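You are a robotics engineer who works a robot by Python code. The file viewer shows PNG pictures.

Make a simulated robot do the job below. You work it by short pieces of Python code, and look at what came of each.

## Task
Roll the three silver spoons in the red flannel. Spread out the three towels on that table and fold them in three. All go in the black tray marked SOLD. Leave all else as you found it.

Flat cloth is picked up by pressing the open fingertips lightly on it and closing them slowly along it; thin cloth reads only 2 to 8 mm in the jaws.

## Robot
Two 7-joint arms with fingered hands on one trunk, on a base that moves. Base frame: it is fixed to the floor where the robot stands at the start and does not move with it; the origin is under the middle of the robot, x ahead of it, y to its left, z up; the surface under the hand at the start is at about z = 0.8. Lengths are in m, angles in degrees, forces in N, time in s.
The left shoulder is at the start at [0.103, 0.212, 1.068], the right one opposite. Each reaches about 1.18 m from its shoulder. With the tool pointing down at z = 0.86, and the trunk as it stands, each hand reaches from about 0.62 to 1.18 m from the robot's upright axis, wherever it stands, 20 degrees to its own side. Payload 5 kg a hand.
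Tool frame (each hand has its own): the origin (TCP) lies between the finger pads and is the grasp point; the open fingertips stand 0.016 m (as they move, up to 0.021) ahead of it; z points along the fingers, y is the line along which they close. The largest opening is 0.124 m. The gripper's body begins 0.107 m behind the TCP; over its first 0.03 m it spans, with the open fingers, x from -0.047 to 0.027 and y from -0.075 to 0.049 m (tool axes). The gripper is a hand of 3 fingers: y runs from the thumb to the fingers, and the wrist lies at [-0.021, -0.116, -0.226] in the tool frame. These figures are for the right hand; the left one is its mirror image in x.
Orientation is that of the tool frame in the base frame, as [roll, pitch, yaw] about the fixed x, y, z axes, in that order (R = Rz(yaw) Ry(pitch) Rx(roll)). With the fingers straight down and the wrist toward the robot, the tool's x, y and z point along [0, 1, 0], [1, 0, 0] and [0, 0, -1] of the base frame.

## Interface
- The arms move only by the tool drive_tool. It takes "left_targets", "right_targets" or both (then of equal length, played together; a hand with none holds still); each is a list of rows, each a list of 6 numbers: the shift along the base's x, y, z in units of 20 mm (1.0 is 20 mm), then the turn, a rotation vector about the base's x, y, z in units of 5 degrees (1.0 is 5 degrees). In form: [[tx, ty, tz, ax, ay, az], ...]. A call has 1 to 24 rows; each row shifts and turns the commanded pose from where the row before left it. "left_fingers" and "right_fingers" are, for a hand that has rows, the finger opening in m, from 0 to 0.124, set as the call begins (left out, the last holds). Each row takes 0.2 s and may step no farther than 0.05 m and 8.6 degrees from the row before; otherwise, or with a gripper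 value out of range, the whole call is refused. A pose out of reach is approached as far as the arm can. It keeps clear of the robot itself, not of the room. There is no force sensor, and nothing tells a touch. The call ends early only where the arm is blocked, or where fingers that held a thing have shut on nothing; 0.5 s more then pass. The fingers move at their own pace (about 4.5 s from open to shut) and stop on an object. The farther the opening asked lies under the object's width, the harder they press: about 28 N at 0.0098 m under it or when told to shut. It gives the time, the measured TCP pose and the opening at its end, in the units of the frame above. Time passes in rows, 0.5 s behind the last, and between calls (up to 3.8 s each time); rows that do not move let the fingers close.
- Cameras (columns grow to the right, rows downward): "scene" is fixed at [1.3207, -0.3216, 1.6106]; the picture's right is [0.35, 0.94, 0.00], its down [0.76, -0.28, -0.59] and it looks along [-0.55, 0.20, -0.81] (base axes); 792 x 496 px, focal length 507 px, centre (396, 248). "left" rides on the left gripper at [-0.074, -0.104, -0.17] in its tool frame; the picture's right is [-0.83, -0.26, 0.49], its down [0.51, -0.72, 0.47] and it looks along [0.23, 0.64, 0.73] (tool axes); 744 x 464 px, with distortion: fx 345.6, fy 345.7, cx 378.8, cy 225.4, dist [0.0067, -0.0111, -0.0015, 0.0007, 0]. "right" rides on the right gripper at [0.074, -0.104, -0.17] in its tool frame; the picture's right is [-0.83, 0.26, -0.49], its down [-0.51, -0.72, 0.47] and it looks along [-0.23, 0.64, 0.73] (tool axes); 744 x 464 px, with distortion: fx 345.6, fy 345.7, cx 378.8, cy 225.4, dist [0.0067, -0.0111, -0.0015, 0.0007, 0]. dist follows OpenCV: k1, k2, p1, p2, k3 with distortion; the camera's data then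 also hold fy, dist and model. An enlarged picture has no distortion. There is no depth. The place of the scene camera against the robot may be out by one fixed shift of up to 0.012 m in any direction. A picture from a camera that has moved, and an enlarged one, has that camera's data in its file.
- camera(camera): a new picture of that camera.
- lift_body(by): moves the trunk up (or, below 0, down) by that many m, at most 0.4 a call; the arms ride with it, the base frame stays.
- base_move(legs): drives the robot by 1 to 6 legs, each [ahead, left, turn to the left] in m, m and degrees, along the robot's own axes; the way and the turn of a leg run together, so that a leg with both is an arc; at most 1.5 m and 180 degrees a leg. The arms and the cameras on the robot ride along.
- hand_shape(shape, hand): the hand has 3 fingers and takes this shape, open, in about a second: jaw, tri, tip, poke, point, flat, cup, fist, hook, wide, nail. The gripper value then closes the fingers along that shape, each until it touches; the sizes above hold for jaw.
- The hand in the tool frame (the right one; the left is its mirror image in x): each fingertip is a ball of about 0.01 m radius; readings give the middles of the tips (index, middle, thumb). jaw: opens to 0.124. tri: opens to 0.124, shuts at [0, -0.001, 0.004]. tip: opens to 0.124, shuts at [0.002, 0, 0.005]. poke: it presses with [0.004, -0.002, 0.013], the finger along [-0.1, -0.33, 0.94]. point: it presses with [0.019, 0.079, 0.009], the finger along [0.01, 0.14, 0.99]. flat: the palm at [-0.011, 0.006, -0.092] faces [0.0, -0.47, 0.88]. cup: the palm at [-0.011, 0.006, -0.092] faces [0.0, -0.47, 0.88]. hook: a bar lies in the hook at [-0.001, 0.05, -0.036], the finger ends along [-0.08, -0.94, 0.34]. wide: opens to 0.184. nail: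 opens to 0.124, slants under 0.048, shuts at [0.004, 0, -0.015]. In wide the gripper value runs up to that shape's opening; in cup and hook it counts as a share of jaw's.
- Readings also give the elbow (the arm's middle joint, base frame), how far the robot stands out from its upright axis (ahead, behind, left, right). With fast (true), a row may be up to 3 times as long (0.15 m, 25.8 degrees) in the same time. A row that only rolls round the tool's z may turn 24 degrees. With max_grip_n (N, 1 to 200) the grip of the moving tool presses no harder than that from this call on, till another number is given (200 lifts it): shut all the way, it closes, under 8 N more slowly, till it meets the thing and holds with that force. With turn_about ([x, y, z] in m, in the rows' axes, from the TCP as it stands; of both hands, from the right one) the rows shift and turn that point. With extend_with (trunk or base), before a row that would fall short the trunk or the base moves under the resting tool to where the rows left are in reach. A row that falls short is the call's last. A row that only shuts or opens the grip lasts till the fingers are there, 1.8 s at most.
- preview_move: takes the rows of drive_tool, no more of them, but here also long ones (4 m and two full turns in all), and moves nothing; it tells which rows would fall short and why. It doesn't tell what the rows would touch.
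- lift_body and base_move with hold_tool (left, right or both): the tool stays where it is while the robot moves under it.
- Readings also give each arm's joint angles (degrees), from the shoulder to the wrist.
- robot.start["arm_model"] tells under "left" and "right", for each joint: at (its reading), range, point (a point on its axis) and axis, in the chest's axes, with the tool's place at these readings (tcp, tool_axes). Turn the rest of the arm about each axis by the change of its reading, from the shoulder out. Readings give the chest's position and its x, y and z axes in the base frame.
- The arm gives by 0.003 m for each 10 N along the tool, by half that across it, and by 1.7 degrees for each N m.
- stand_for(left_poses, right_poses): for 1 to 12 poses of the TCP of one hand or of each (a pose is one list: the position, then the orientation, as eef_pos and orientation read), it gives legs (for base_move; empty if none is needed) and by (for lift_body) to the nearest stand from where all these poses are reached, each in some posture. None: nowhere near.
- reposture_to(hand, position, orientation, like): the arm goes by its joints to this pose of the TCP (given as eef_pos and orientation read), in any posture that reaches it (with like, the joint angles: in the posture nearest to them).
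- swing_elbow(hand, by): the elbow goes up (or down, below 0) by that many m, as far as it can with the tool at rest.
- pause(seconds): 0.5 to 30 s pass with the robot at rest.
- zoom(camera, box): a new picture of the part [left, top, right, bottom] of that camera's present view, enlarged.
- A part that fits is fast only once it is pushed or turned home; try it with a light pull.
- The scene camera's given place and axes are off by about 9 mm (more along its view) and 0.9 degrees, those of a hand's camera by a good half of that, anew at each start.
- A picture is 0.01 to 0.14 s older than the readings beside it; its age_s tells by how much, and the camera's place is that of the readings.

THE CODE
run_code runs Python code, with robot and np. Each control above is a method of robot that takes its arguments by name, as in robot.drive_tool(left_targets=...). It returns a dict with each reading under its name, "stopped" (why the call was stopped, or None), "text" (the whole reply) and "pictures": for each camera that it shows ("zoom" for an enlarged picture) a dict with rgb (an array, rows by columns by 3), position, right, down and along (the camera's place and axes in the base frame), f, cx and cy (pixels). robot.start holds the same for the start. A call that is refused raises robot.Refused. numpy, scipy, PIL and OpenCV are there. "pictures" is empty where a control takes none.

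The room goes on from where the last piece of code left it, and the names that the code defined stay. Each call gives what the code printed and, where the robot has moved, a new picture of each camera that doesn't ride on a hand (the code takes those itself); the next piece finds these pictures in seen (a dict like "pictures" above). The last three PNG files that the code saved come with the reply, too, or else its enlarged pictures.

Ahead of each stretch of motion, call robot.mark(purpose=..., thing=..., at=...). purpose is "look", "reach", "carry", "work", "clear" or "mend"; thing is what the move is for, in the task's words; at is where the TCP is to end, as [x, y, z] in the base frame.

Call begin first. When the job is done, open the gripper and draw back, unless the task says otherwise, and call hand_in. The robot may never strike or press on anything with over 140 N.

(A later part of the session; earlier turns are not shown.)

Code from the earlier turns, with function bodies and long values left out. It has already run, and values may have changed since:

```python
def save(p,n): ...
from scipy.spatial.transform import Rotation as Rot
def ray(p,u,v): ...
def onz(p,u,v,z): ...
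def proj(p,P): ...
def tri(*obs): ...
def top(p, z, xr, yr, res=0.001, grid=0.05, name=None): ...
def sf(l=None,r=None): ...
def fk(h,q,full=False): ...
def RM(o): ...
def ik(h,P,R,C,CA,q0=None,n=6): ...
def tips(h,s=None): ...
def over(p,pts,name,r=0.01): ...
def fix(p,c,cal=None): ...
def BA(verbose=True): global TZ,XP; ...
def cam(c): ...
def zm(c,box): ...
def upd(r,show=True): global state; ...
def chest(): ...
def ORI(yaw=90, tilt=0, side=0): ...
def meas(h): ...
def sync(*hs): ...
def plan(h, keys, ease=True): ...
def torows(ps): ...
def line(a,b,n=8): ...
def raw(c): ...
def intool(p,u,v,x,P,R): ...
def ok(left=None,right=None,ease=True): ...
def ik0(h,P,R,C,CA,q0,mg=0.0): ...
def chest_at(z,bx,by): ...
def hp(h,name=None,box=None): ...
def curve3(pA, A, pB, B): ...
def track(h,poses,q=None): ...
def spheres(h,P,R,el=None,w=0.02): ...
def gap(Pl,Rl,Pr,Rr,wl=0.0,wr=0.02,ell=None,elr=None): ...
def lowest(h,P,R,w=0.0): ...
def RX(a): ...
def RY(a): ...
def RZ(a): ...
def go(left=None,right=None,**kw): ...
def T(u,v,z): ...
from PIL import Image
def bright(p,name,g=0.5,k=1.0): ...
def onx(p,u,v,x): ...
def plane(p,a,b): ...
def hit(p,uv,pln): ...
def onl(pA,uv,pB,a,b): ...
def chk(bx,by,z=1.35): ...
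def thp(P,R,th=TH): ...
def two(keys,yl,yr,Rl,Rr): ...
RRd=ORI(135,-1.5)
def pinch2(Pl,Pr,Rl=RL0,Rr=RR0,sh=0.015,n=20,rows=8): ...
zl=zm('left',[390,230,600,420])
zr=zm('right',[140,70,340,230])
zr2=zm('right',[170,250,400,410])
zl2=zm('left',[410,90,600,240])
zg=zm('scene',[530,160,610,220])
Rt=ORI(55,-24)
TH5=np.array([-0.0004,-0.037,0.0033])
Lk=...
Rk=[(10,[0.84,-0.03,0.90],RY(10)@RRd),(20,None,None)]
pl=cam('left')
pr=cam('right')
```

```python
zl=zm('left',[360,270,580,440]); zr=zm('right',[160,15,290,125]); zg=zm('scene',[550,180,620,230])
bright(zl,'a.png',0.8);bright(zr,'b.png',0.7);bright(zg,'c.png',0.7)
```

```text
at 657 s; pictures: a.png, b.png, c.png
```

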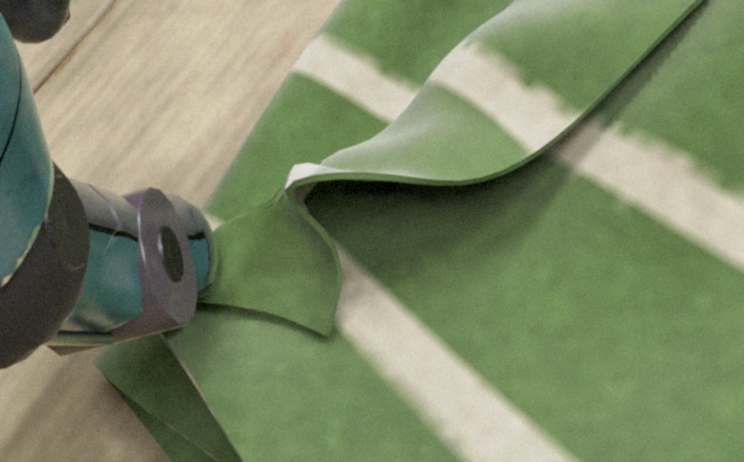

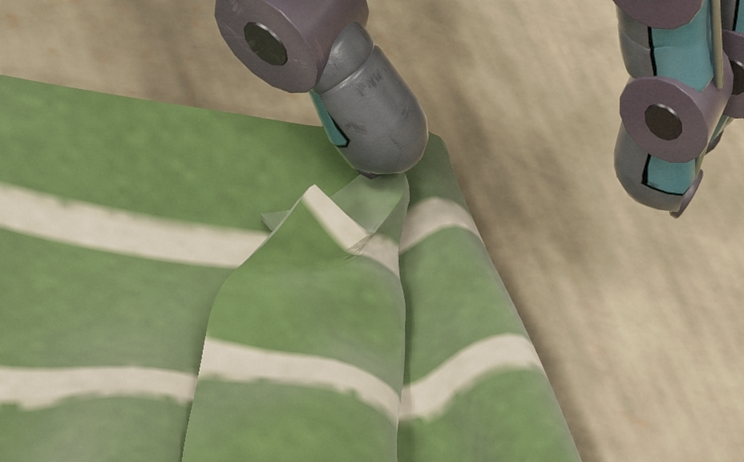

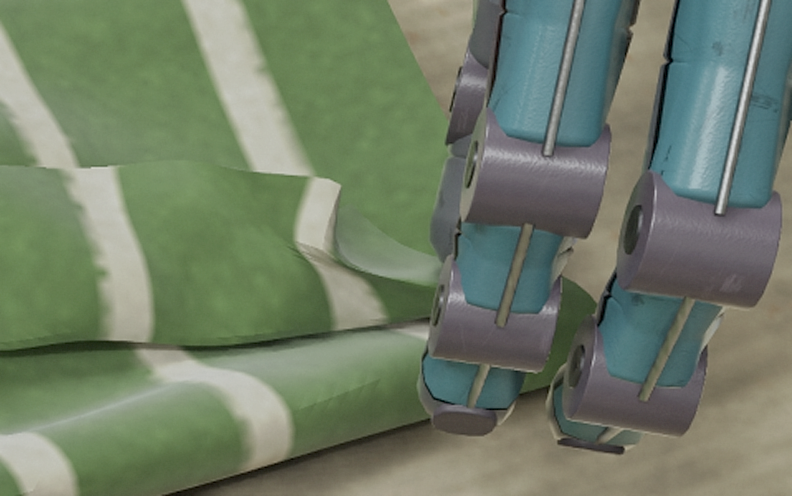

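```python
print('peak',tri((zl,297,172),(zr,313,187),(zg,335,182)))
print('corner',tri((zl,331,335),(zr,261,216)))
print('mid',tri((zl,480,180),(zr,228,275)))
print('s2',tri((zl,560,140),(zr,203,352),(zg,92,168)))
print('s3',tri((pl,612,255),(pr,178,143)))
print('fold s2',tri((zr,403,400),(zg,130,342)))
print('fold L',tri((zr,408,178),(zl,162,335)))
top(pr,0.815,(0.66,0.9),(0.0,0.33),0.0005,0.02,'a.png');
```

```text
peak (array([0.8026, 0.2409, 0.8364]), [0.0022, 0.0019, 0.001])
corner (array([0.795 , 0.2576, 0.8129]), [0.002, 0.002])
mid (array([0.7801, 0.2237, 0.826 ]), [0.004, 0.004])
s2 (array([0.7725, 0.2084, 0.8218]), [0.002, 0.0024, 0.0007])
s3 (array([0.7592, 0.1617, 0.8218]), [0.0009, 0.0009])
fold s2 (array([0.8119, 0.1956, 0.8181]), [0.0012, 0.0012])
fold L (array([0.8337, 0.2774, 0.8074]), [0.0016, 0.0016])
at 657 s; pictures: a.png
```

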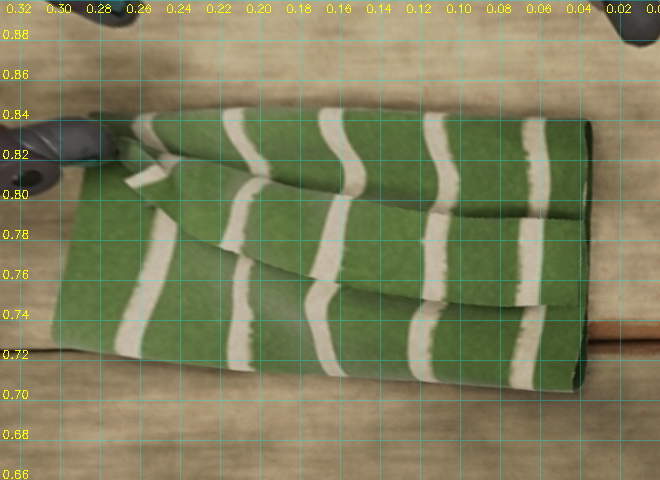

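```python
TC_=np.array([0.713,-0.366]); ang=5.7
ex=np.array([np.cos(np.radians(ang)),np.sin(np.radians(ang))]); ey=np.array([-ex[1],ex[0]])
def VL(a=25,yaw=90): return RZ(yaw-90)@RX(-a)@ORI(90,0)   # left hand, tips leaning inward (-y)
def VR(a=25,yaw=90): return RZ(yaw-90)@RX(a)@ORI(90,0)
print(VL()[:,2],VR()[:,2])
for u,z,ln in ((0.07,1.24,0),(-0.07,1.08,0),(0.07,0.95,0),(-0.055,0.85,-20)):
    Pl=np.r_[TC_+u*ex+0.112*ey,z]; Pr=np.r_[TC_+u*ex-0.112*ey,z]
    Rl=RZ(ang)@RY(ln)@VL(25,80); Rr=RZ(ang)@RY(ln)@VR(25,100)
    track('left',[(Pl,Rl)]); track('right',[(Pr,Rr)]); print(gap(Pl,Rl,Pr,Rr,0,0))
print(robot.stand_for(left_poses=[list(np.r_[TC_-0.055*ex+0.112*ey,0.85])+list(Rot.from_matrix(RZ(ang)@VL(25,80)).as_euler('xyz',degrees=True))],right_poses=[list(np.r_[TC_-0.055*ex-0.112*ey,0.85])+list(Rot.from_matrix(RZ(ang)@VR(25,100)).as_euler('xyz',degrees=True))])['text'])
```

```text
[ 1.22464680e-16 -4.22618262e-01 -9.06307787e-01] [ 1.22464680e-16  4.22618262e-01 -9.06307787e-01]
left [ 0.772 -0.248  1.24 ] 0.0 [ 88  10 -61 111  45 -94  88] [0.66 0.26 1.22]
right [ 0.794 -0.47   1.24 ] 0.0 [ 52  73 -13  98 101 -78   8] [ 0.31 -0.66  1.25]
0.177
left [ 0.632 -0.262  1.08 ] 0.0 [  60    5  -64  126   17 -103   85] [0.55 0.22 1.02]
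right [ 0.654 -0.484  1.08 ] 0.0 [ 12  46  34 114  84 -95   0] [ 0.21 -0.57  1.03]
0.177
left [ 0.772 -0.248  0.95 ] 0.0 [ 55  10 -61 107  16 -79  74] [0.52 0.26 0.99]
right [ 0.794 -0.47   0.95 ] 0.0 [ 24  62  -7  94  92 -61  -7] [ 0.27 -0.63  1.13]
0.177
left [ 0.647 -0.26   0.85 ] 0.0 [ 21   5 -58 113 -27 -63  62] [0.27 0.23 0.87]
right [ 0.669 -0.483  0.85 ] 0.0 [-11  47  20 102 101 -47 -39] [ 0.09 -0.57  1.04]
0.177
legs: []
by: 0.0
at 657 s; pictures: scene
```

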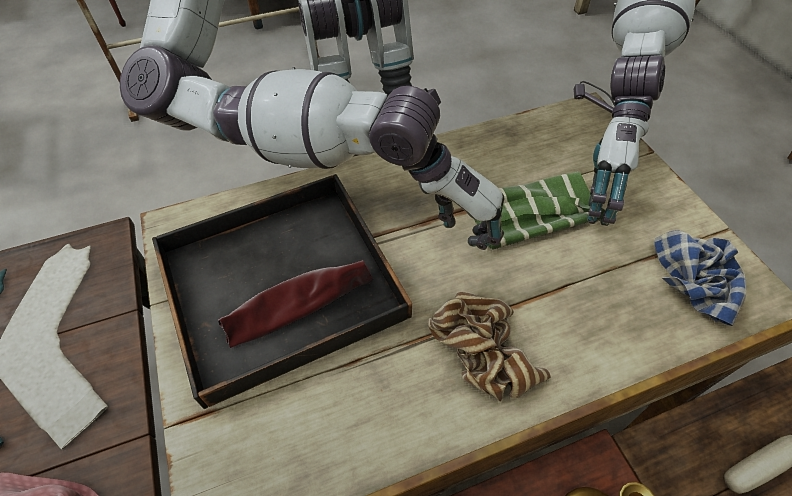

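```python
Rp=ORI(-15,-1.5); Pp=np.array([0.808,0.2385,0.828])
robot.mark(purpose='mend',thing='green towel: take it up by a corner to refold it',at=Pp.tolist())
go(left=[(3,[0.838,0.25,0.868],ORI(45,-18)),(11,[0.81,0.24,0.868],ORI(-10,-1.5)),(15,Pp,Rp)],right=[(8,[0.82,-0.04,0.92],ORI(135,0)),(15,None,None)],lf=0.03)
bright(zm('left',[280,200,520,420]),'a.png',0.7); bright(zm('right',[130,0,400,260]),'b.png',0.7); save(zm('scene',[530,160,630,230]),'c.png')
```

```text
t 660.7 stopped None
  left [0.8065, 0.2387, 0.8285] [178.5, 0.0, -14.7] w 0.0279 q [75, 51, -82, 84, 113, -65, -85] el [0.49, 0.56, 1.19]
  right [0.8183, -0.041, 0.9213] [179.9, 0.3, 134.8] w 0.0288 q [56, 38, -53, 110, 49, -67, 11] el [0.48, -0.48, 1.06]
   err left [-1.5  0.2  0.5] [-0.   0.   0.3] tips [[0.7924, 0.2168, 0.8245], [0.8157, 0.2114, 0.8244], [0.8133, 0.2629, 0.8243]]
   err right [-1.7 -1.   1.3] [-0.1 -0.3 -0.2] tips [[0.8307, -0.0177, 0.9161], [0.8482, -0.0349, 0.9163], [0.7997, -0.0598, 0.9184]]
at 661 s; pictures: scene, a.png, b.png, c.png
```

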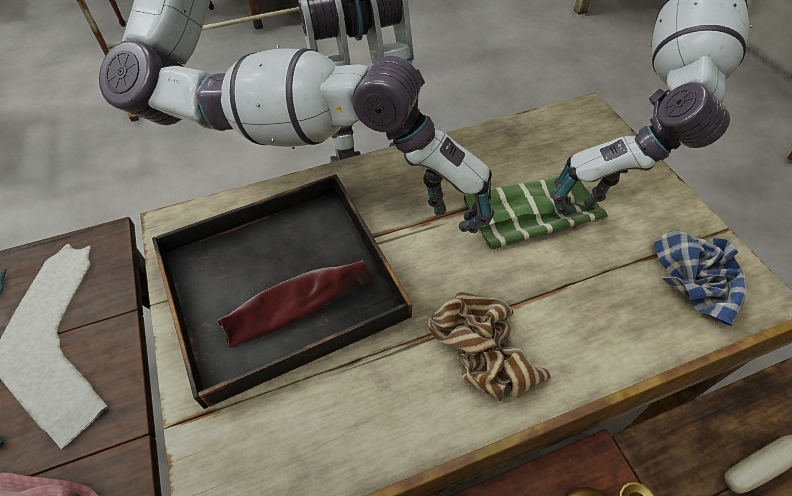

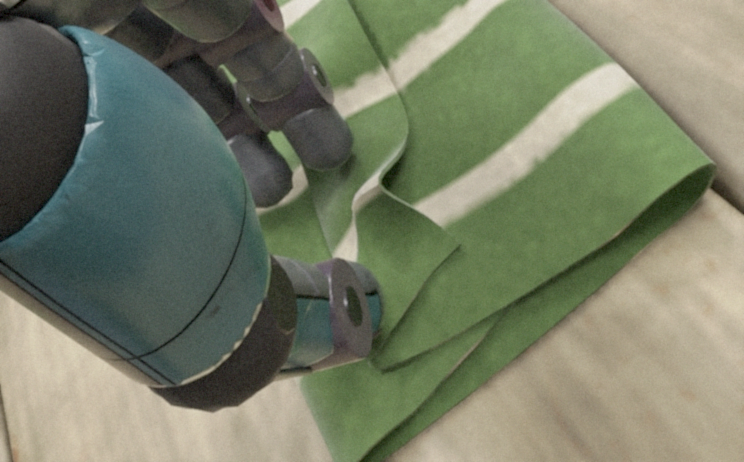

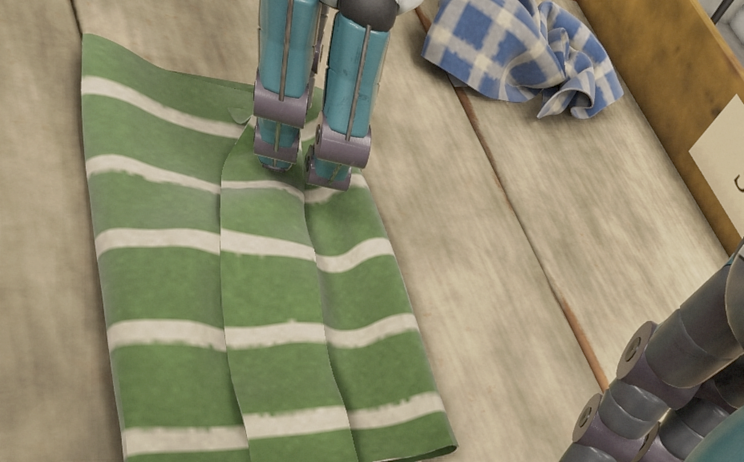

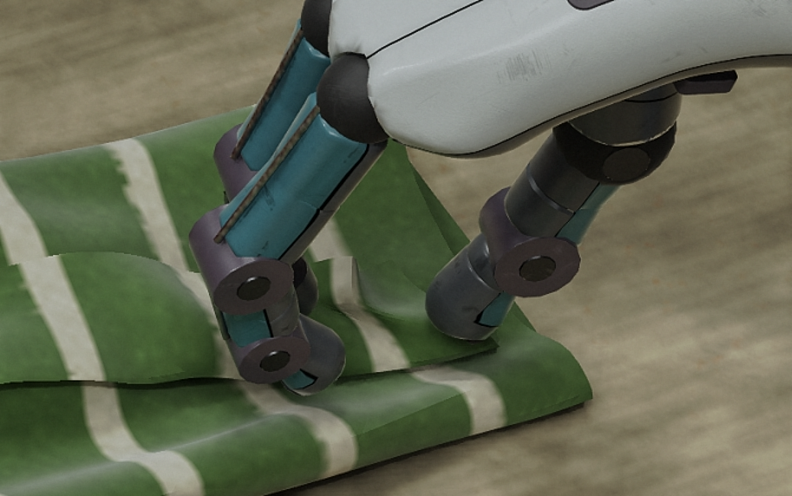

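```python
go(left=[(2,[0.806,0.2385,0.8225],Rp)])
go(left=[(7,None,None)],lf=0.0,max_grip_n=20)
robot.mark(purpose='mend',thing='green towel: lift it to hang from one corner',at=[0.80,0.2,1.28])
go(left=[(5,[0.79,0.236,0.885],Rp)])
bright(zm('left',[280,200,620,460]),'a.png',0.7); save(cam('right'),'b.png'); save(zm('scene',[470,130,650,260]),'c.png')
```

```text
t 661.4 stopped None
  left [0.8043, 0.2382, 0.8232] [178.4, 0.0, -14.7] w 0.0279 q [75, 51, -82, 84, 113, -64, -85] el [0.49, 0.56, 1.18]
  right [0.8184, -0.041, 0.9212] [179.9, 0.3, 134.8] w 0.0288 q [56, 38, -53, 110, 49, -67, 11] el [0.48, -0.48, 1.06]
   err left [-1.7 -0.3  0.7] [-0.1  0.   0.3] tips [[0.7902, 0.2162, 0.8193], [0.8135, 0.2109, 0.8192], [0.8111, 0.2624, 0.819]]
t 667.8 stopped None
  left [0.8041, 0.2383, 0.8232] [178.5, 0.0, -14.7] w 0.0 q [75, 51, -82, 84, 113, -64, -85] el [0.49, 0.56, 1.18]
  right [0.8183, -0.041, 0.9213] [179.9, 0.3, 134.8] w 0.0288 q [56, 38, -53, 110, 49, -67, 11] el [0.48, -0.48, 1.06]
   err left [-1.9 -0.2  0.7] [-0.   0.   0.3] tips [[0.7989, 0.2375, 0.8191], [0.82, 0.2307, 0.8173], [0.8105, 0.2384, 0.8212]]
t 669.4 stopped None
  left [0.7885, 0.2357, 0.8855] [178.5, 0.0, -14.7] w 0.0 q [78, 54, -81, 92, 113, -66, -80] el [0.48, 0.58, 1.21]
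  right [0.8182, -0.0411, 0.921] [179.9, 0.3, 134.8] w 0.0288 q [56, 38, -53, 110, 49, -67, 11] el [0.48, -0.48, 1.06]
   err left [-1.5 -0.3  0.5] [-0.   0.   0.3] tips [[0.7773, 0.233, 0.8805], [0.8038, 0.2252, 0.8809], [0.7914, 0.2409, 0.8833]]
at 669 s; pictures: scene, a.png, b.png, c.png
```

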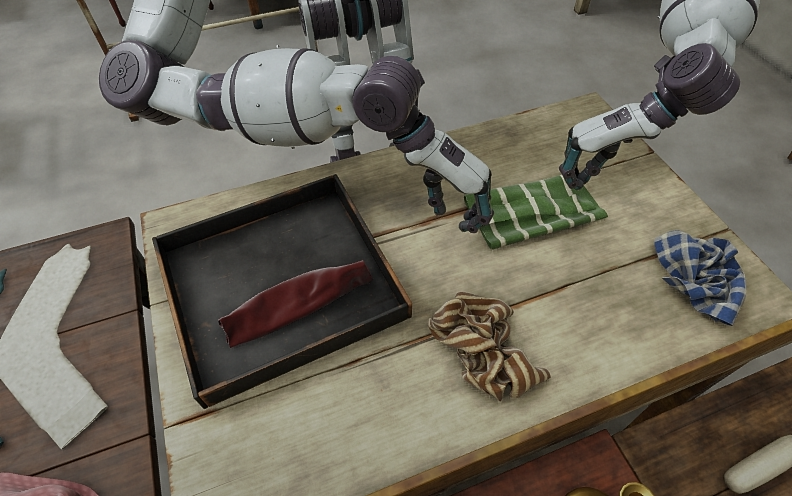

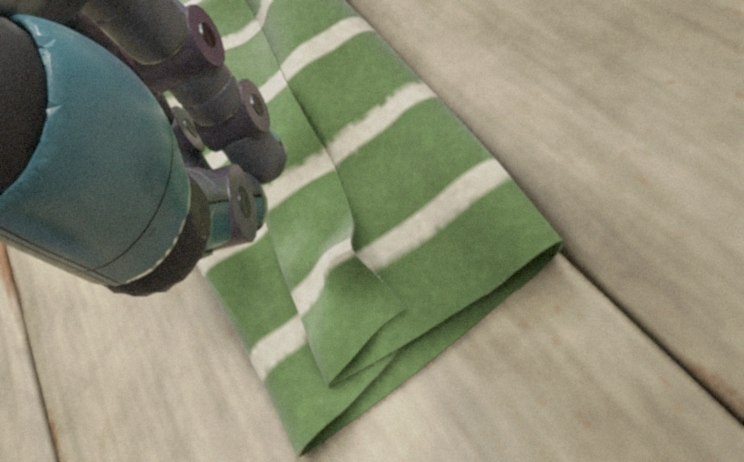

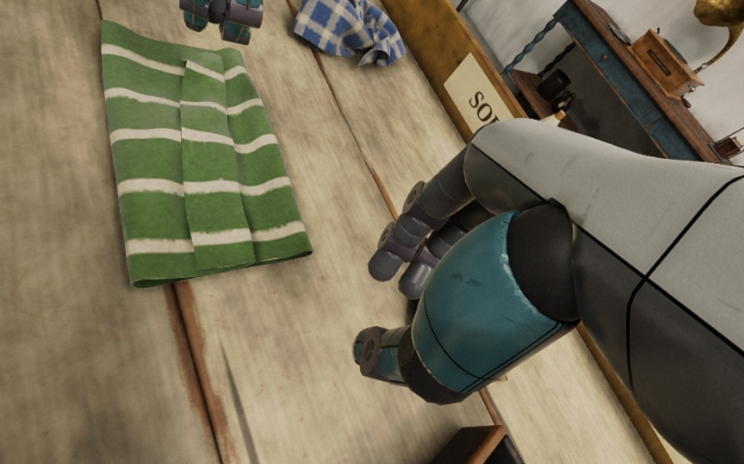

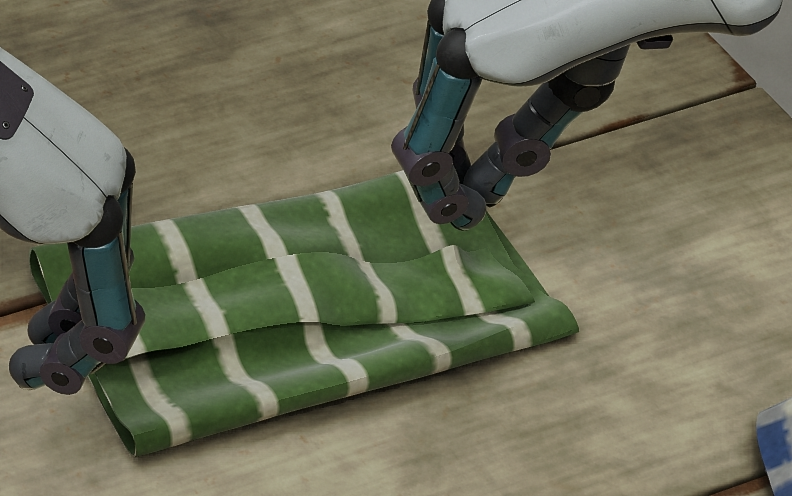

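```python
pl=cam('left');pr=cam('right'); zg=zm('scene',[450,150,630,265])
a=top(pr,0.812,(0.67,0.88),(0.0,0.33),0.0004,0.02); b=top(pl,0.81,(0.67,0.88),(0.0,0.33),0.0004,0.02)
Image.fromarray(np.vstack([a,b])).save('a.png'); top(zg,0.81,(0.67,0.88),(0.0,0.33),0.0004,0.02,'b.png')
bright(zm('right',[110,200,330,310]),'c.png',0.6)
```

```text
at 669 s; pictures: a.png, b.png, c.png
```

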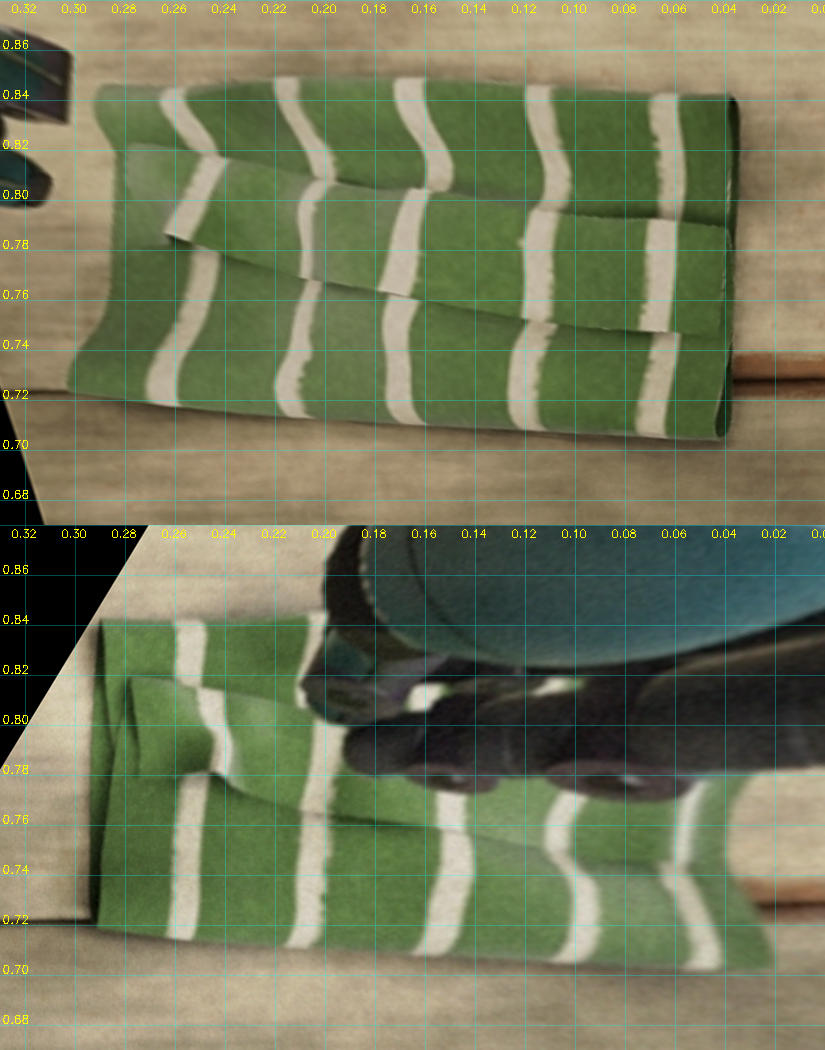

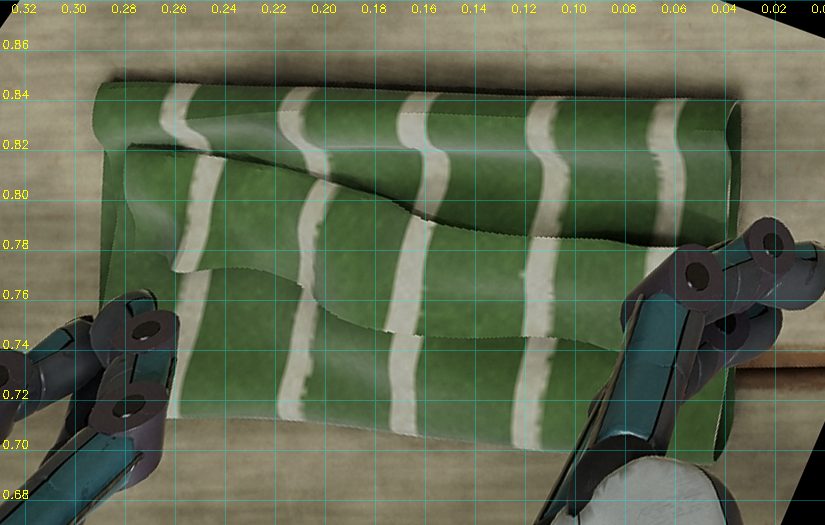

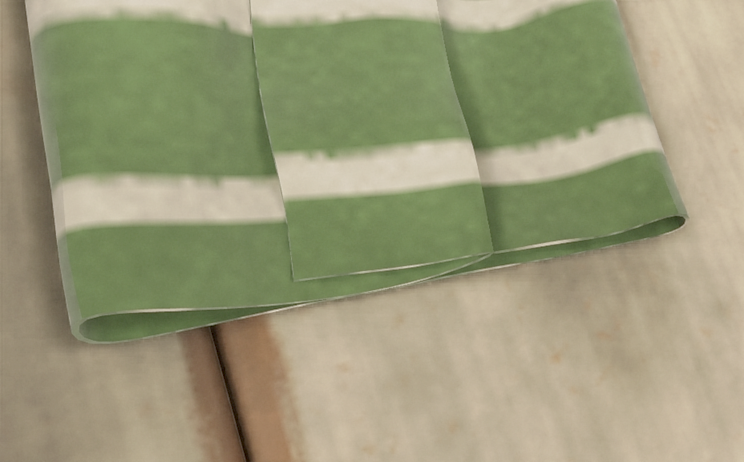

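```python
RLc=ORI(78,-3.5); RRc=ORI(102,-3.5)
Pl=np.array([0.7375,0.250,0.8168]); Pr=np.array([0.7245,0.076,0.820])
print(gap(Pl,RLc,Pr,RRc,0.047,0.04),gap(Pl+[0.018,-0.004,0],RLc,Pr+[0.018,0.004,0],RRc,0.0,0.0))
```

```text
0.032 0.024
at 669 s; pictures: none, as the robot has not moved
```

```python
RLc=ORI(76,-3.5); RRc=ORI(104,-3.5)
Pl=np.array([0.7375,0.252,0.8168]); Pr=np.array([0.7245,0.075,0.820])
robot.mark(purpose='reach',thing='folded green towel',at=[0.73,0.163,0.818])
go(left=[(11,Pl+[0.002,0,0.035],RLc),(15,Pl,RLc)],right=[(11,Pr+[0.002,-0.004,0.035],RRc),(15,Pr,RRc)],lf=0.047,rf=0.04)
bright(zm('left',[280,180,540,440]),'a.png',0.7); bright(zm('right',[210,180,470,440]),'b.png',0.7)
```

```text
t 674.2 stopped None
  left [0.7354, 0.2518, 0.8179] [176.5, -0.1, 76.0] w 0.0484 q [56, 66, -76, 120, 21, -48, 62] el [0.36, 0.64, 1.18]
  right [0.7227, 0.0746, 0.8215] [176.5, 0.0, 104.0] w 0.0383 q [40, 23, -60, 115, 4, -80, 51] el [0.41, -0.37, 0.95]
   err left [-2.1 -0.2  1.1] [ 0.1 -0.   0. ] tips [[0.7654, 0.2351, 0.8148], [0.7715, 0.2584, 0.8149], [0.7024, 0.2602, 0.8125]]
   err right [-1.8 -0.4  1.5] [-0.  0.  0.] tips [[0.7504, 0.0899, 0.8193], [0.7559, 0.0659, 0.8184], [0.6926, 0.0674, 0.8162]]
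at 674 s; pictures: scene, a.png, b.png
```

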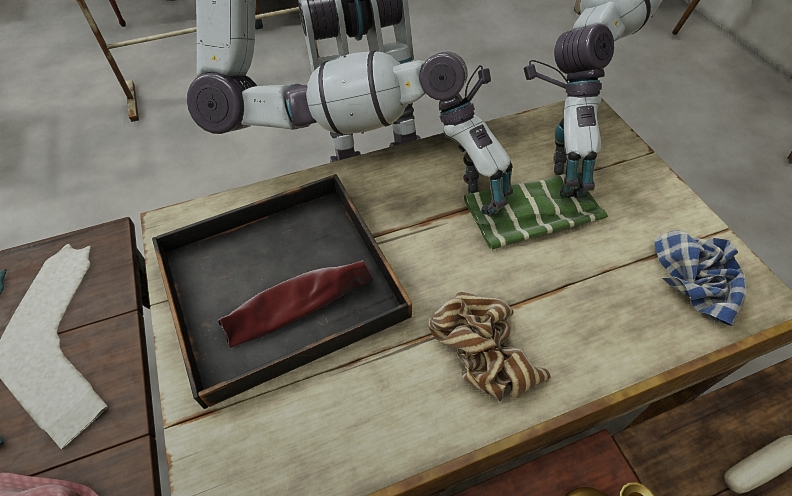

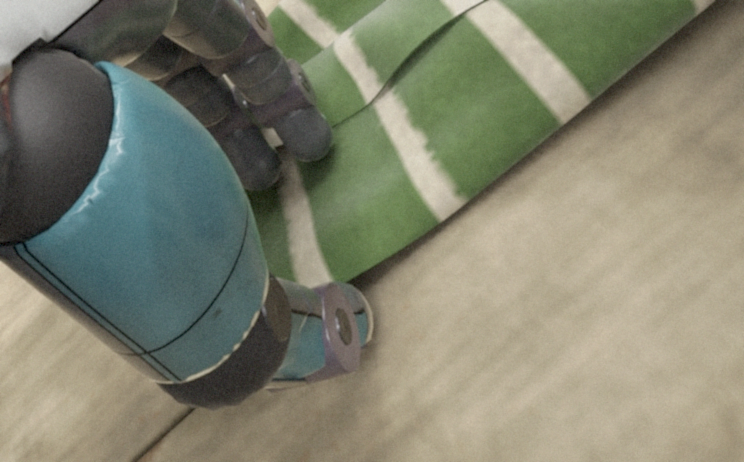

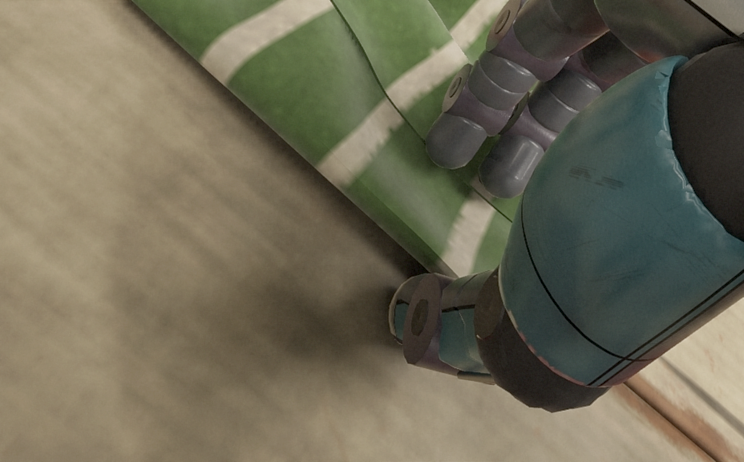

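```python
go(left=[(1,Pl+[0.001,0,-0.0013],None),(10,Pl+[0.019,-0.001,-0.0013],None)],right=[(1,Pr+[0.001,0,-0.0013],None),(10,Pr+[0.015,0.001,-0.0013],None)],lf=0.0,rf=0.0,max_grip_n=20)
bright(zm('left',[280,180,540,440]),'a.png',0.7); bright(zm('right',[210,180,470,440]),'b.png',0.7); save(zm('scene',[450,150,630,265]),'c.png')
```

```text
t 676.7 stopped None
  left [0.7542, 0.2509, 0.8183] [176.5, -0.1, 76.0] w 0.0 q [59, 64, -77, 118, 22, -47, 61] el [0.37, 0.63, 1.18]
  right [0.7361, 0.0759, 0.8227] [176.6, -0.1, 104.0] w 0.0 q [42, 23, -60, 114, 5, -80, 51] el [0.42, -0.37, 0.95]
   err left [-2.3 -0.1  2.8] [ 0.1 -0.   0. ] tips [[0.7576, 0.2405, 0.8136], [0.7617, 0.2648, 0.816], [0.7412, 0.2546, 0.812]]
   err right [-3.4 -0.1  4. ] [0.1 0.1 0. ] tips [[0.7403, 0.0812, 0.8185], [0.7445, 0.0627, 0.8185], [0.7239, 0.0719, 0.8177]]
at 677 s; pictures: scene, a.png, b.png, c.png
```

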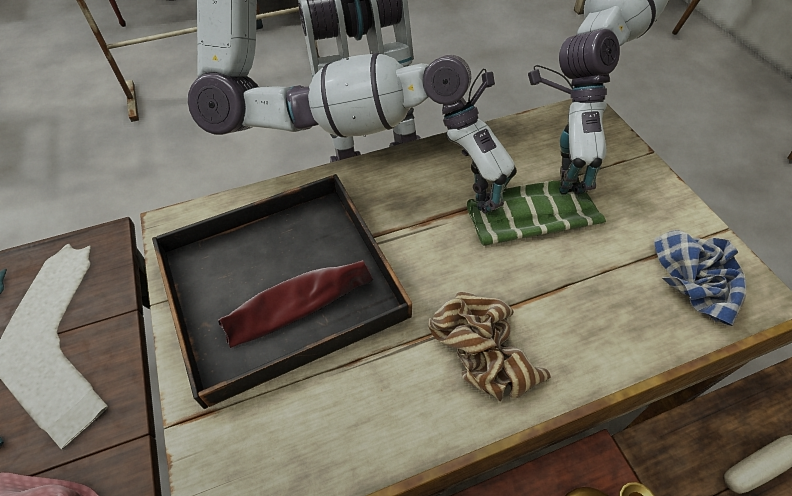

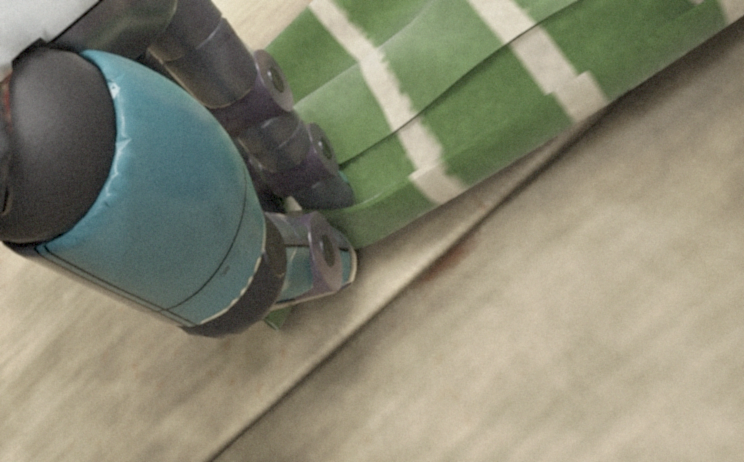

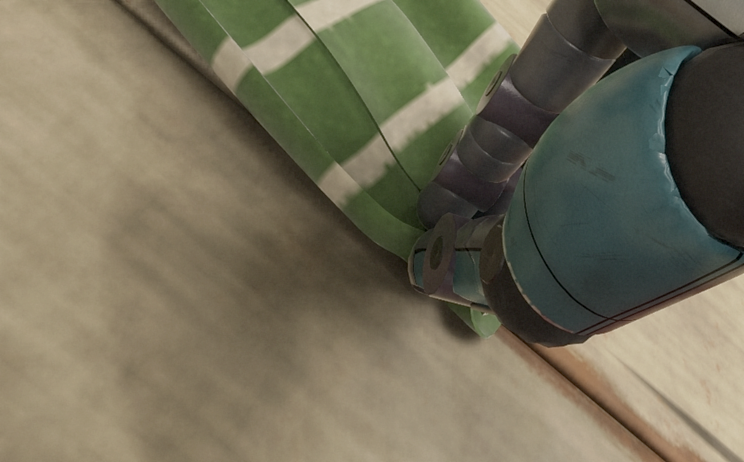

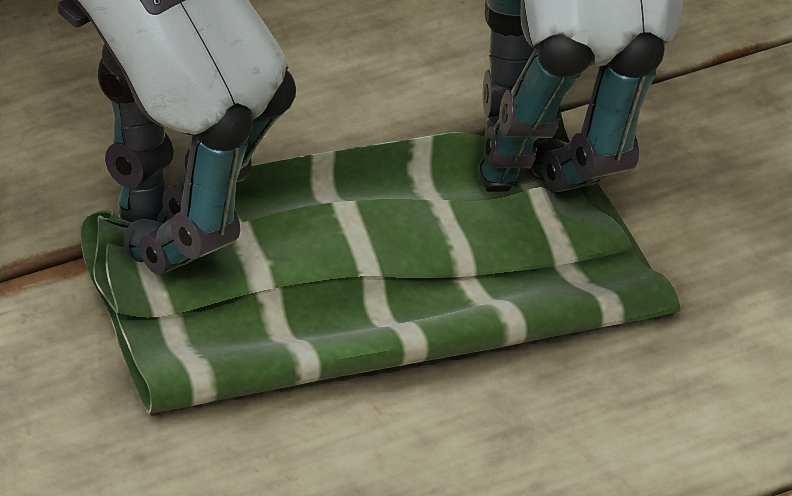

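```python
robot.mark(purpose='carry',thing='folded green towel',at=[0.72,-0.36,0.84])
go(left=[(4,[0.765,0.25,0.86],None),(11,[0.785,0.249,0.985],ORI(76,0))],right=[(4,[0.752,0.077,0.863],None),(11,[0.778,0.077,0.988],ORI(104,0))])
save(cam('left'),'a.png'); save(cam('right'),'b.png'); save(zm('scene',[450,80,690,270]),'c.png')
```

```text
t 679.8 stopped None
  left [0.7836, 0.2487, 0.9858] [179.9, 0.2, 76.1] w 0.0 q [73, 67, -72, 124, 47, -61, 49] el [0.4, 0.64, 1.24]
  right [0.7758, 0.0763, 0.9893] [-180.0, 0.2, 104.0] w 0.0 q [55, 18, -52, 117, 19, -98, 46] el [0.51, -0.33, 1.0]
   err left [-1.4 -0.3  0.8] [-0.2 -0.   0.1] tips [[0.7852, 0.2379, 0.9812], [0.7879, 0.2646, 0.982], [0.7702, 0.2524, 0.9803]]
   err right [-2.2 -0.7  1.3] [-0.2 -0.   0. ] tips [[0.7798, 0.0815, 0.9848], [0.7827, 0.0614, 0.9866], [0.7633, 0.0722, 0.9851]]
at 680 s; pictures: scene, a.png, b.png, c.png
```

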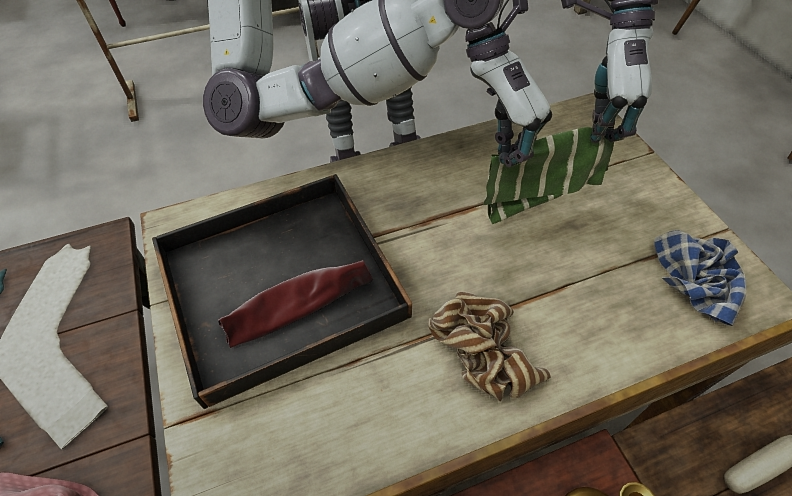

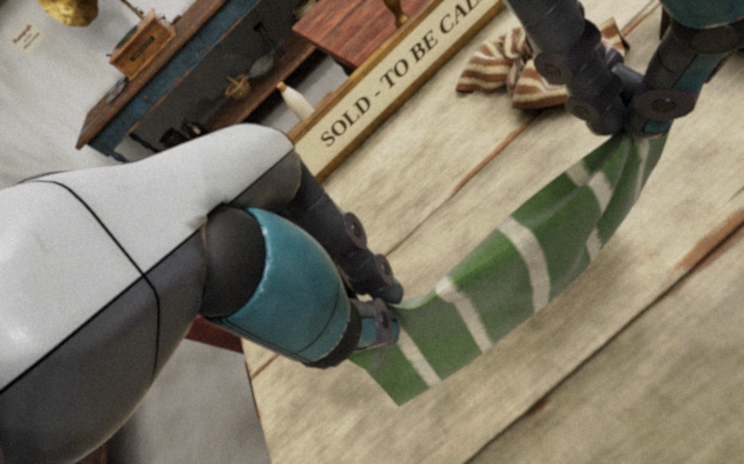

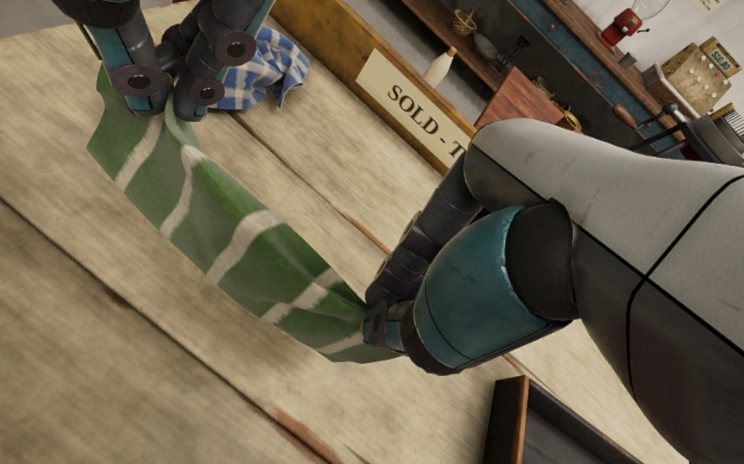

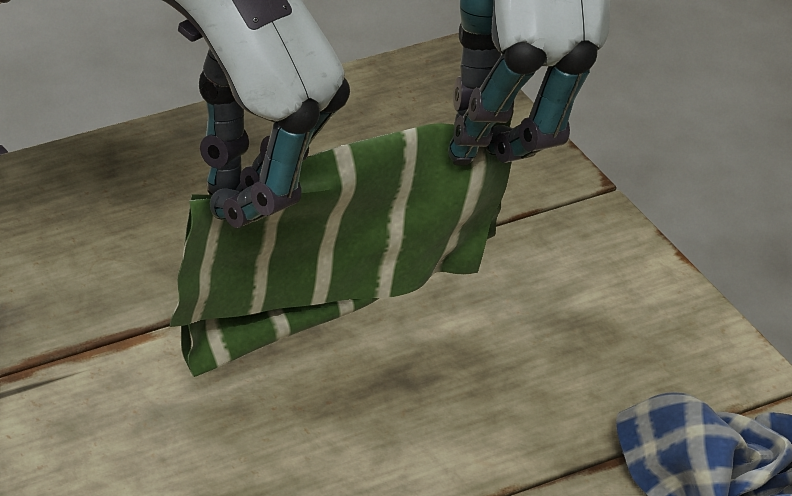

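```python
pl=cam('left');pr=cam('right'); zg=zm('scene',[470,115,630,235]); bright(zg,'a.png',0.7); zl=zm('left',[340,110,700,420]); zr=zm('right',[60,50,440,390]); bright(zl,'b.png',0.8); bright(zr,'c.png',0.7)
```

```text
at 680 s; pictures: a.png, b.png, c.png
```

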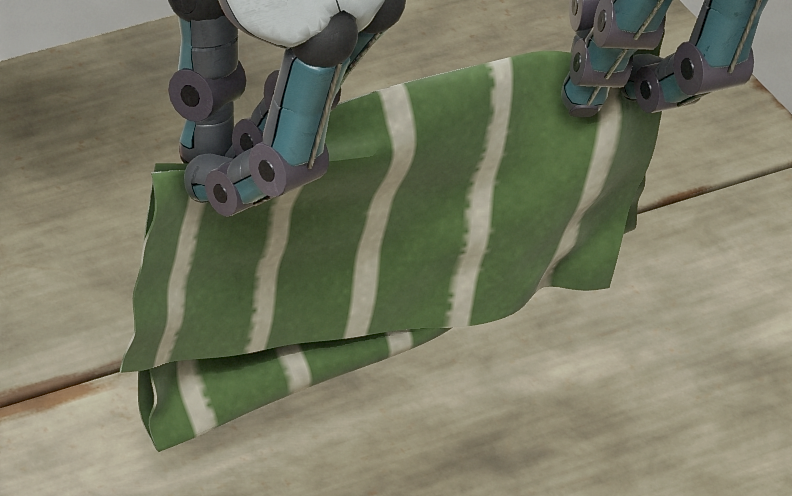

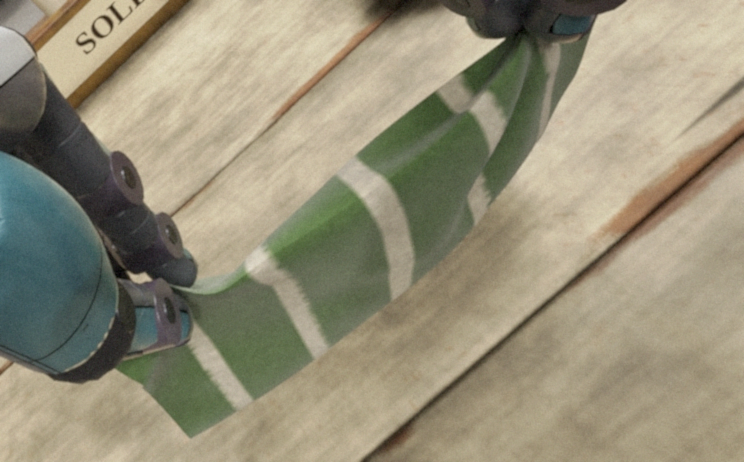

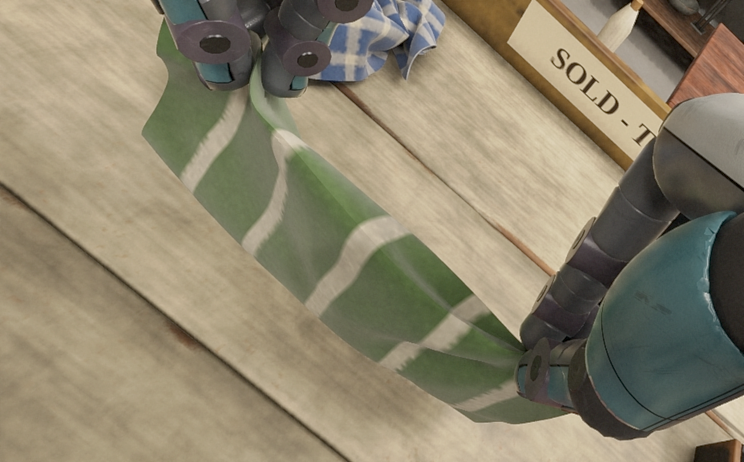

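```python
print('crest L',tri((zl,190,437),(zr,141,134)), proj(zg,tri((zl,190,437),(zr,141,134))[0]))
print('s1 bottom',tri((zl,242,403),(zr,186,187)),'s2',tri((zl,322,352),(zr,247,251)),'s3',tri((zl,402,293),(zr,312,310)),'s4',tri((zl,478,217),(zr,385,365)))
for x in (0.765,0.775,0.785): print(x,'crestR',onx(zg,157,451,x),'B R',onx(zg,120,372,x),'B L',onx(zg,610,288,x))
```

```text
crest L (array([0.7617, 0.2961, 0.8993]), [0.0007, 0.0007]) [606.91040984 166.05075244]
s1 bottom (array([0.763 , 0.2683, 0.883 ]), [0.0001, 0.0001]) s2 (array([0.7565, 0.2189, 0.8864]), [0.0004, 0.0004]) s3 (array([0.7525, 0.1707, 0.8922]), [0.0009, 0.0009]) s4 (array([0.7537, 0.1217, 0.8993]), [0.0002, 0.0002])
0.765 crestR [0.765 0.078 0.781] B R [0.765 0.048 0.854] B L [0.765 0.33  0.806]
0.775 crestR [0.775 0.071 0.796] B R [0.775 0.041 0.867] B L [0.775 0.318 0.821]
0.785 crestR [0.785 0.064 0.811] B R [0.785 0.034 0.881] B L [0.785 0.306 0.835]
at 680 s; pictures: none, as the robot has not moved
```

```python
zg0=zg; P0l=meas('left')[0]; P0r=meas('right')[0]
def tr(u,v,z): return np.r_[TC_+u*ex+v*ey,z]
RLt=RZ(ang)@ORI(76,0); RRt=RZ(ang)@ORI(104,0)
Lk=[(5,[0.79,0.17,1.025],ORI(76,0)),(22,tr(0.062,0.086,1.03),RLt)]
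Rk=[(5,[0.784,-0.002,1.028],ORI(104,0)),(22,tr(0.056,-0.086,1.033),RRt)]
print(ok(Lk,Rk))
print(ok(Lk+[(30,tr(-0.045,0.086,0.84),RY(-15)@RLt)],Rk+[(30,tr(-0.045,-0.086,0.84),RY(-15)@RRt)]))
track('left',[(k[1],k[2]) for k in Lk]+[(tr(-0.045,0.086,0.84),RY(-15)@RLt)]);track('right',[(k[1],k[2]) for k in Rk]+[(tr(-0.045,-0.086,0.84),RY(-15)@RRt)]);
```

```text
True
True
left [0.79  0.17  1.025] 0.0 [ 78  58 -72 125  47 -71  54] [0.46 0.6  1.23]
left [ 0.766 -0.274  1.03 ] 0.0 [ 87   3 -83 100  36 -95  82] [0.66 0.2  1.2 ]
left [ 0.66  -0.285  0.84 ] 0.0 [ 67   1 -99 103   0 -97  92] [0.58 0.19 1.05]
right [ 0.784 -0.002  1.028] 0.0 [ 55  25 -45 122  27 -99  43] [ 0.51 -0.39  1.02]
right [ 0.777 -0.446  1.033] 0.0 [ 26  47   9 113  58 -86  -6] [ 0.3  -0.56  1.04]
right [ 0.677 -0.456  0.84 ] 0.0 [ -6  30  23 117  54 -56 -30] [ 0.09 -0.46  0.95]
at 680 s; pictures: scene
```

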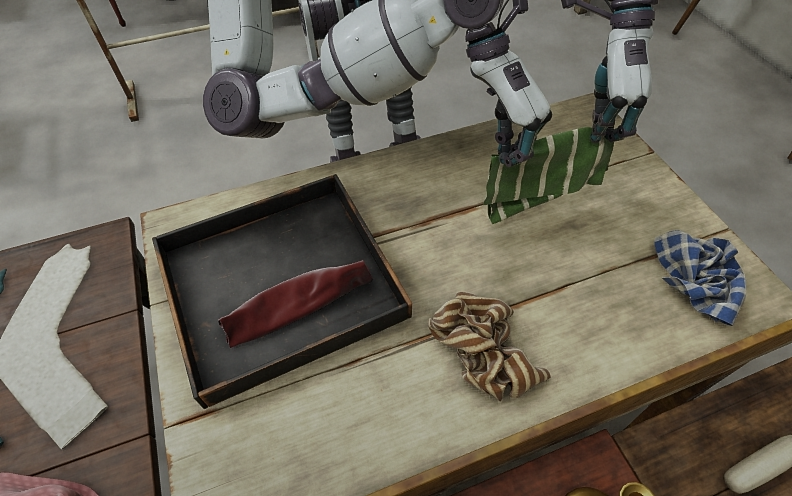

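```python
go(left=[(4,[0.79,0.19,1.015],ORI(76,0)),(11,[0.785,0.0,1.035],ORI(76,0))],right=[(4,[0.783,0.018,1.018],ORI(104,0)),(11,[0.778,-0.172,1.038],ORI(104,0))])
```

```text
t 683.1 stopped None
  left [0.7833, 0.0003, 1.0355] [179.9, 0.0, 76.0] w 0.0 q [81, 37, -74, 122, 40, -85, 66] el [0.58, 0.47, 1.19]
  right [0.7761, -0.1722, 1.0388] [179.9, 0.2, 104.0] w 0.0 q [48, 44, -32, 127, 40, -90, 35] el [0.42, -0.53, 1.06]
   err left [-1.7  0.3  0.5] [-0.  -0.1 -0. ] tips [[0.7848, -0.0105, 1.0309], [0.7876, 0.0162, 1.0318], [0.7699, 0.004, 1.03]]
   err right [-1.9 -0.2  0.8] [-0.2 -0.1  0. ] tips [[0.7801, -0.167, 1.0343], [0.783, -0.1871, 1.0361], [0.7636, -0.1763, 1.0346]]
at 683 s; pictures: scene
```

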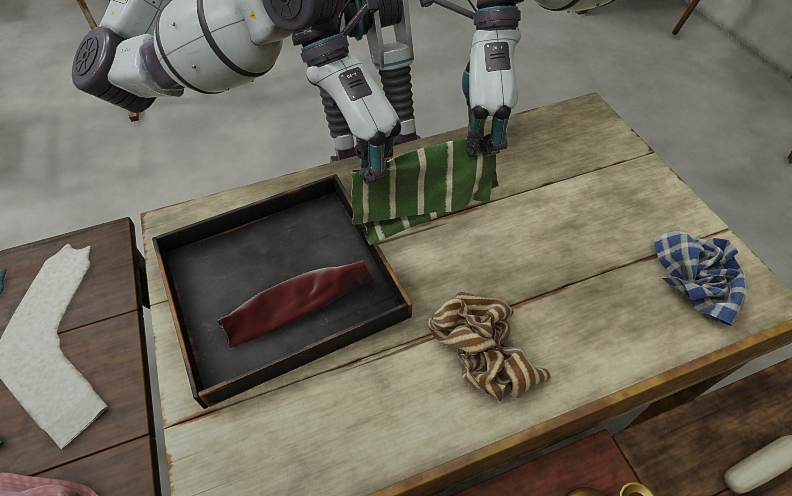

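```python
pl=cam('left');pr=cam('right'); zg=zm('scene',[335,130,515,265]); bright(zg,'a.png',0.7); save(pl,'b.png'); bright(pr,'c.png',0.7)
```

```text
at 683 s; pictures: a.png, b.png, c.png
```

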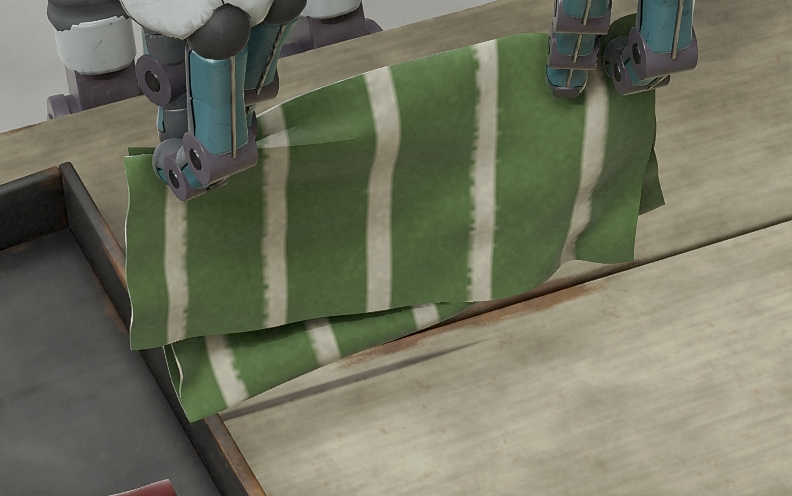

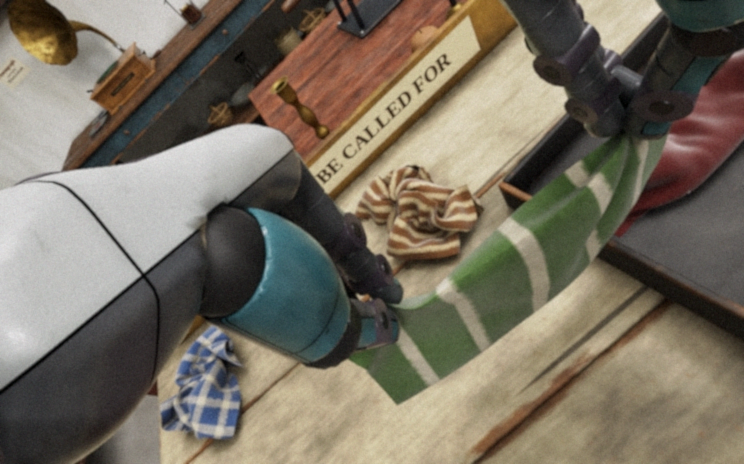

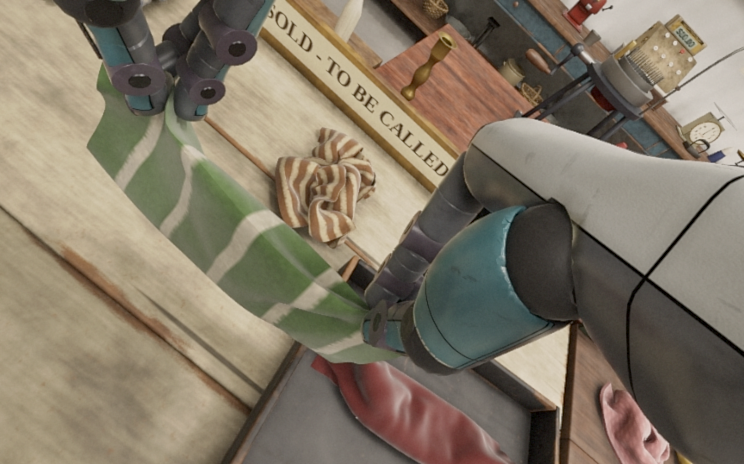

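```python
d=(meas('left')[0]-P0l+meas('right')[0]-P0r)/2
z0=dict(zg0); z0['position']=np.array(zg0['position'])+d
for n,a,b in (('crestR',(157,451),(190,421)),('B R',(120,372),(131,349)),('B L',(610,288),(633,262)),('top R',(152,172),(123,156)),('crest L',(636,228),(664,203)),('s4 crest',(299,390),(329,362)),('s3 crest',(400,352),(427,326))):
    print(n,tri((z0,*a),(zg,*b)))
print(meas('left')[0],meas('right')[0])
```

```text
crestR (array([ 0.797 , -0.1935,  0.8783]), [0.0001, 0.0001])
B R (array([ 0.7875, -0.2158,  0.9328]), [0.0005, 0.0005])
B L (array([0.8095, 0.029 , 0.9197]), [0.0002, 0.0002])
top R (array([ 0.7645, -0.2043,  1.0311]), [0.0002, 0.0002])
crest L (array([0.7857, 0.0561, 0.9271]), [0.0003, 0.0003])
s4 crest (array([ 0.7974, -0.1225,  0.8939]), [0.0003, 0.0003])
s3 crest (array([ 0.8008, -0.0737,  0.9049]), [0.0005, 0.0005])
[7.8330e-01 3.0000e-04 1.0355e+00] [ 0.7761 -0.1722  1.0388]
at 683 s; pictures: none, as the robot has not moved
```

```python
bright(zm('scene',[340,160,420,250]),'a.png',0.6); bright(zm('left',[540,90,690,250]),'b.png',0.7); bright(zm('right',[70,50,230,200]),'c.png',0.7)
```

```text
at 683 s; pictures: a.png, b.png, c.png
```

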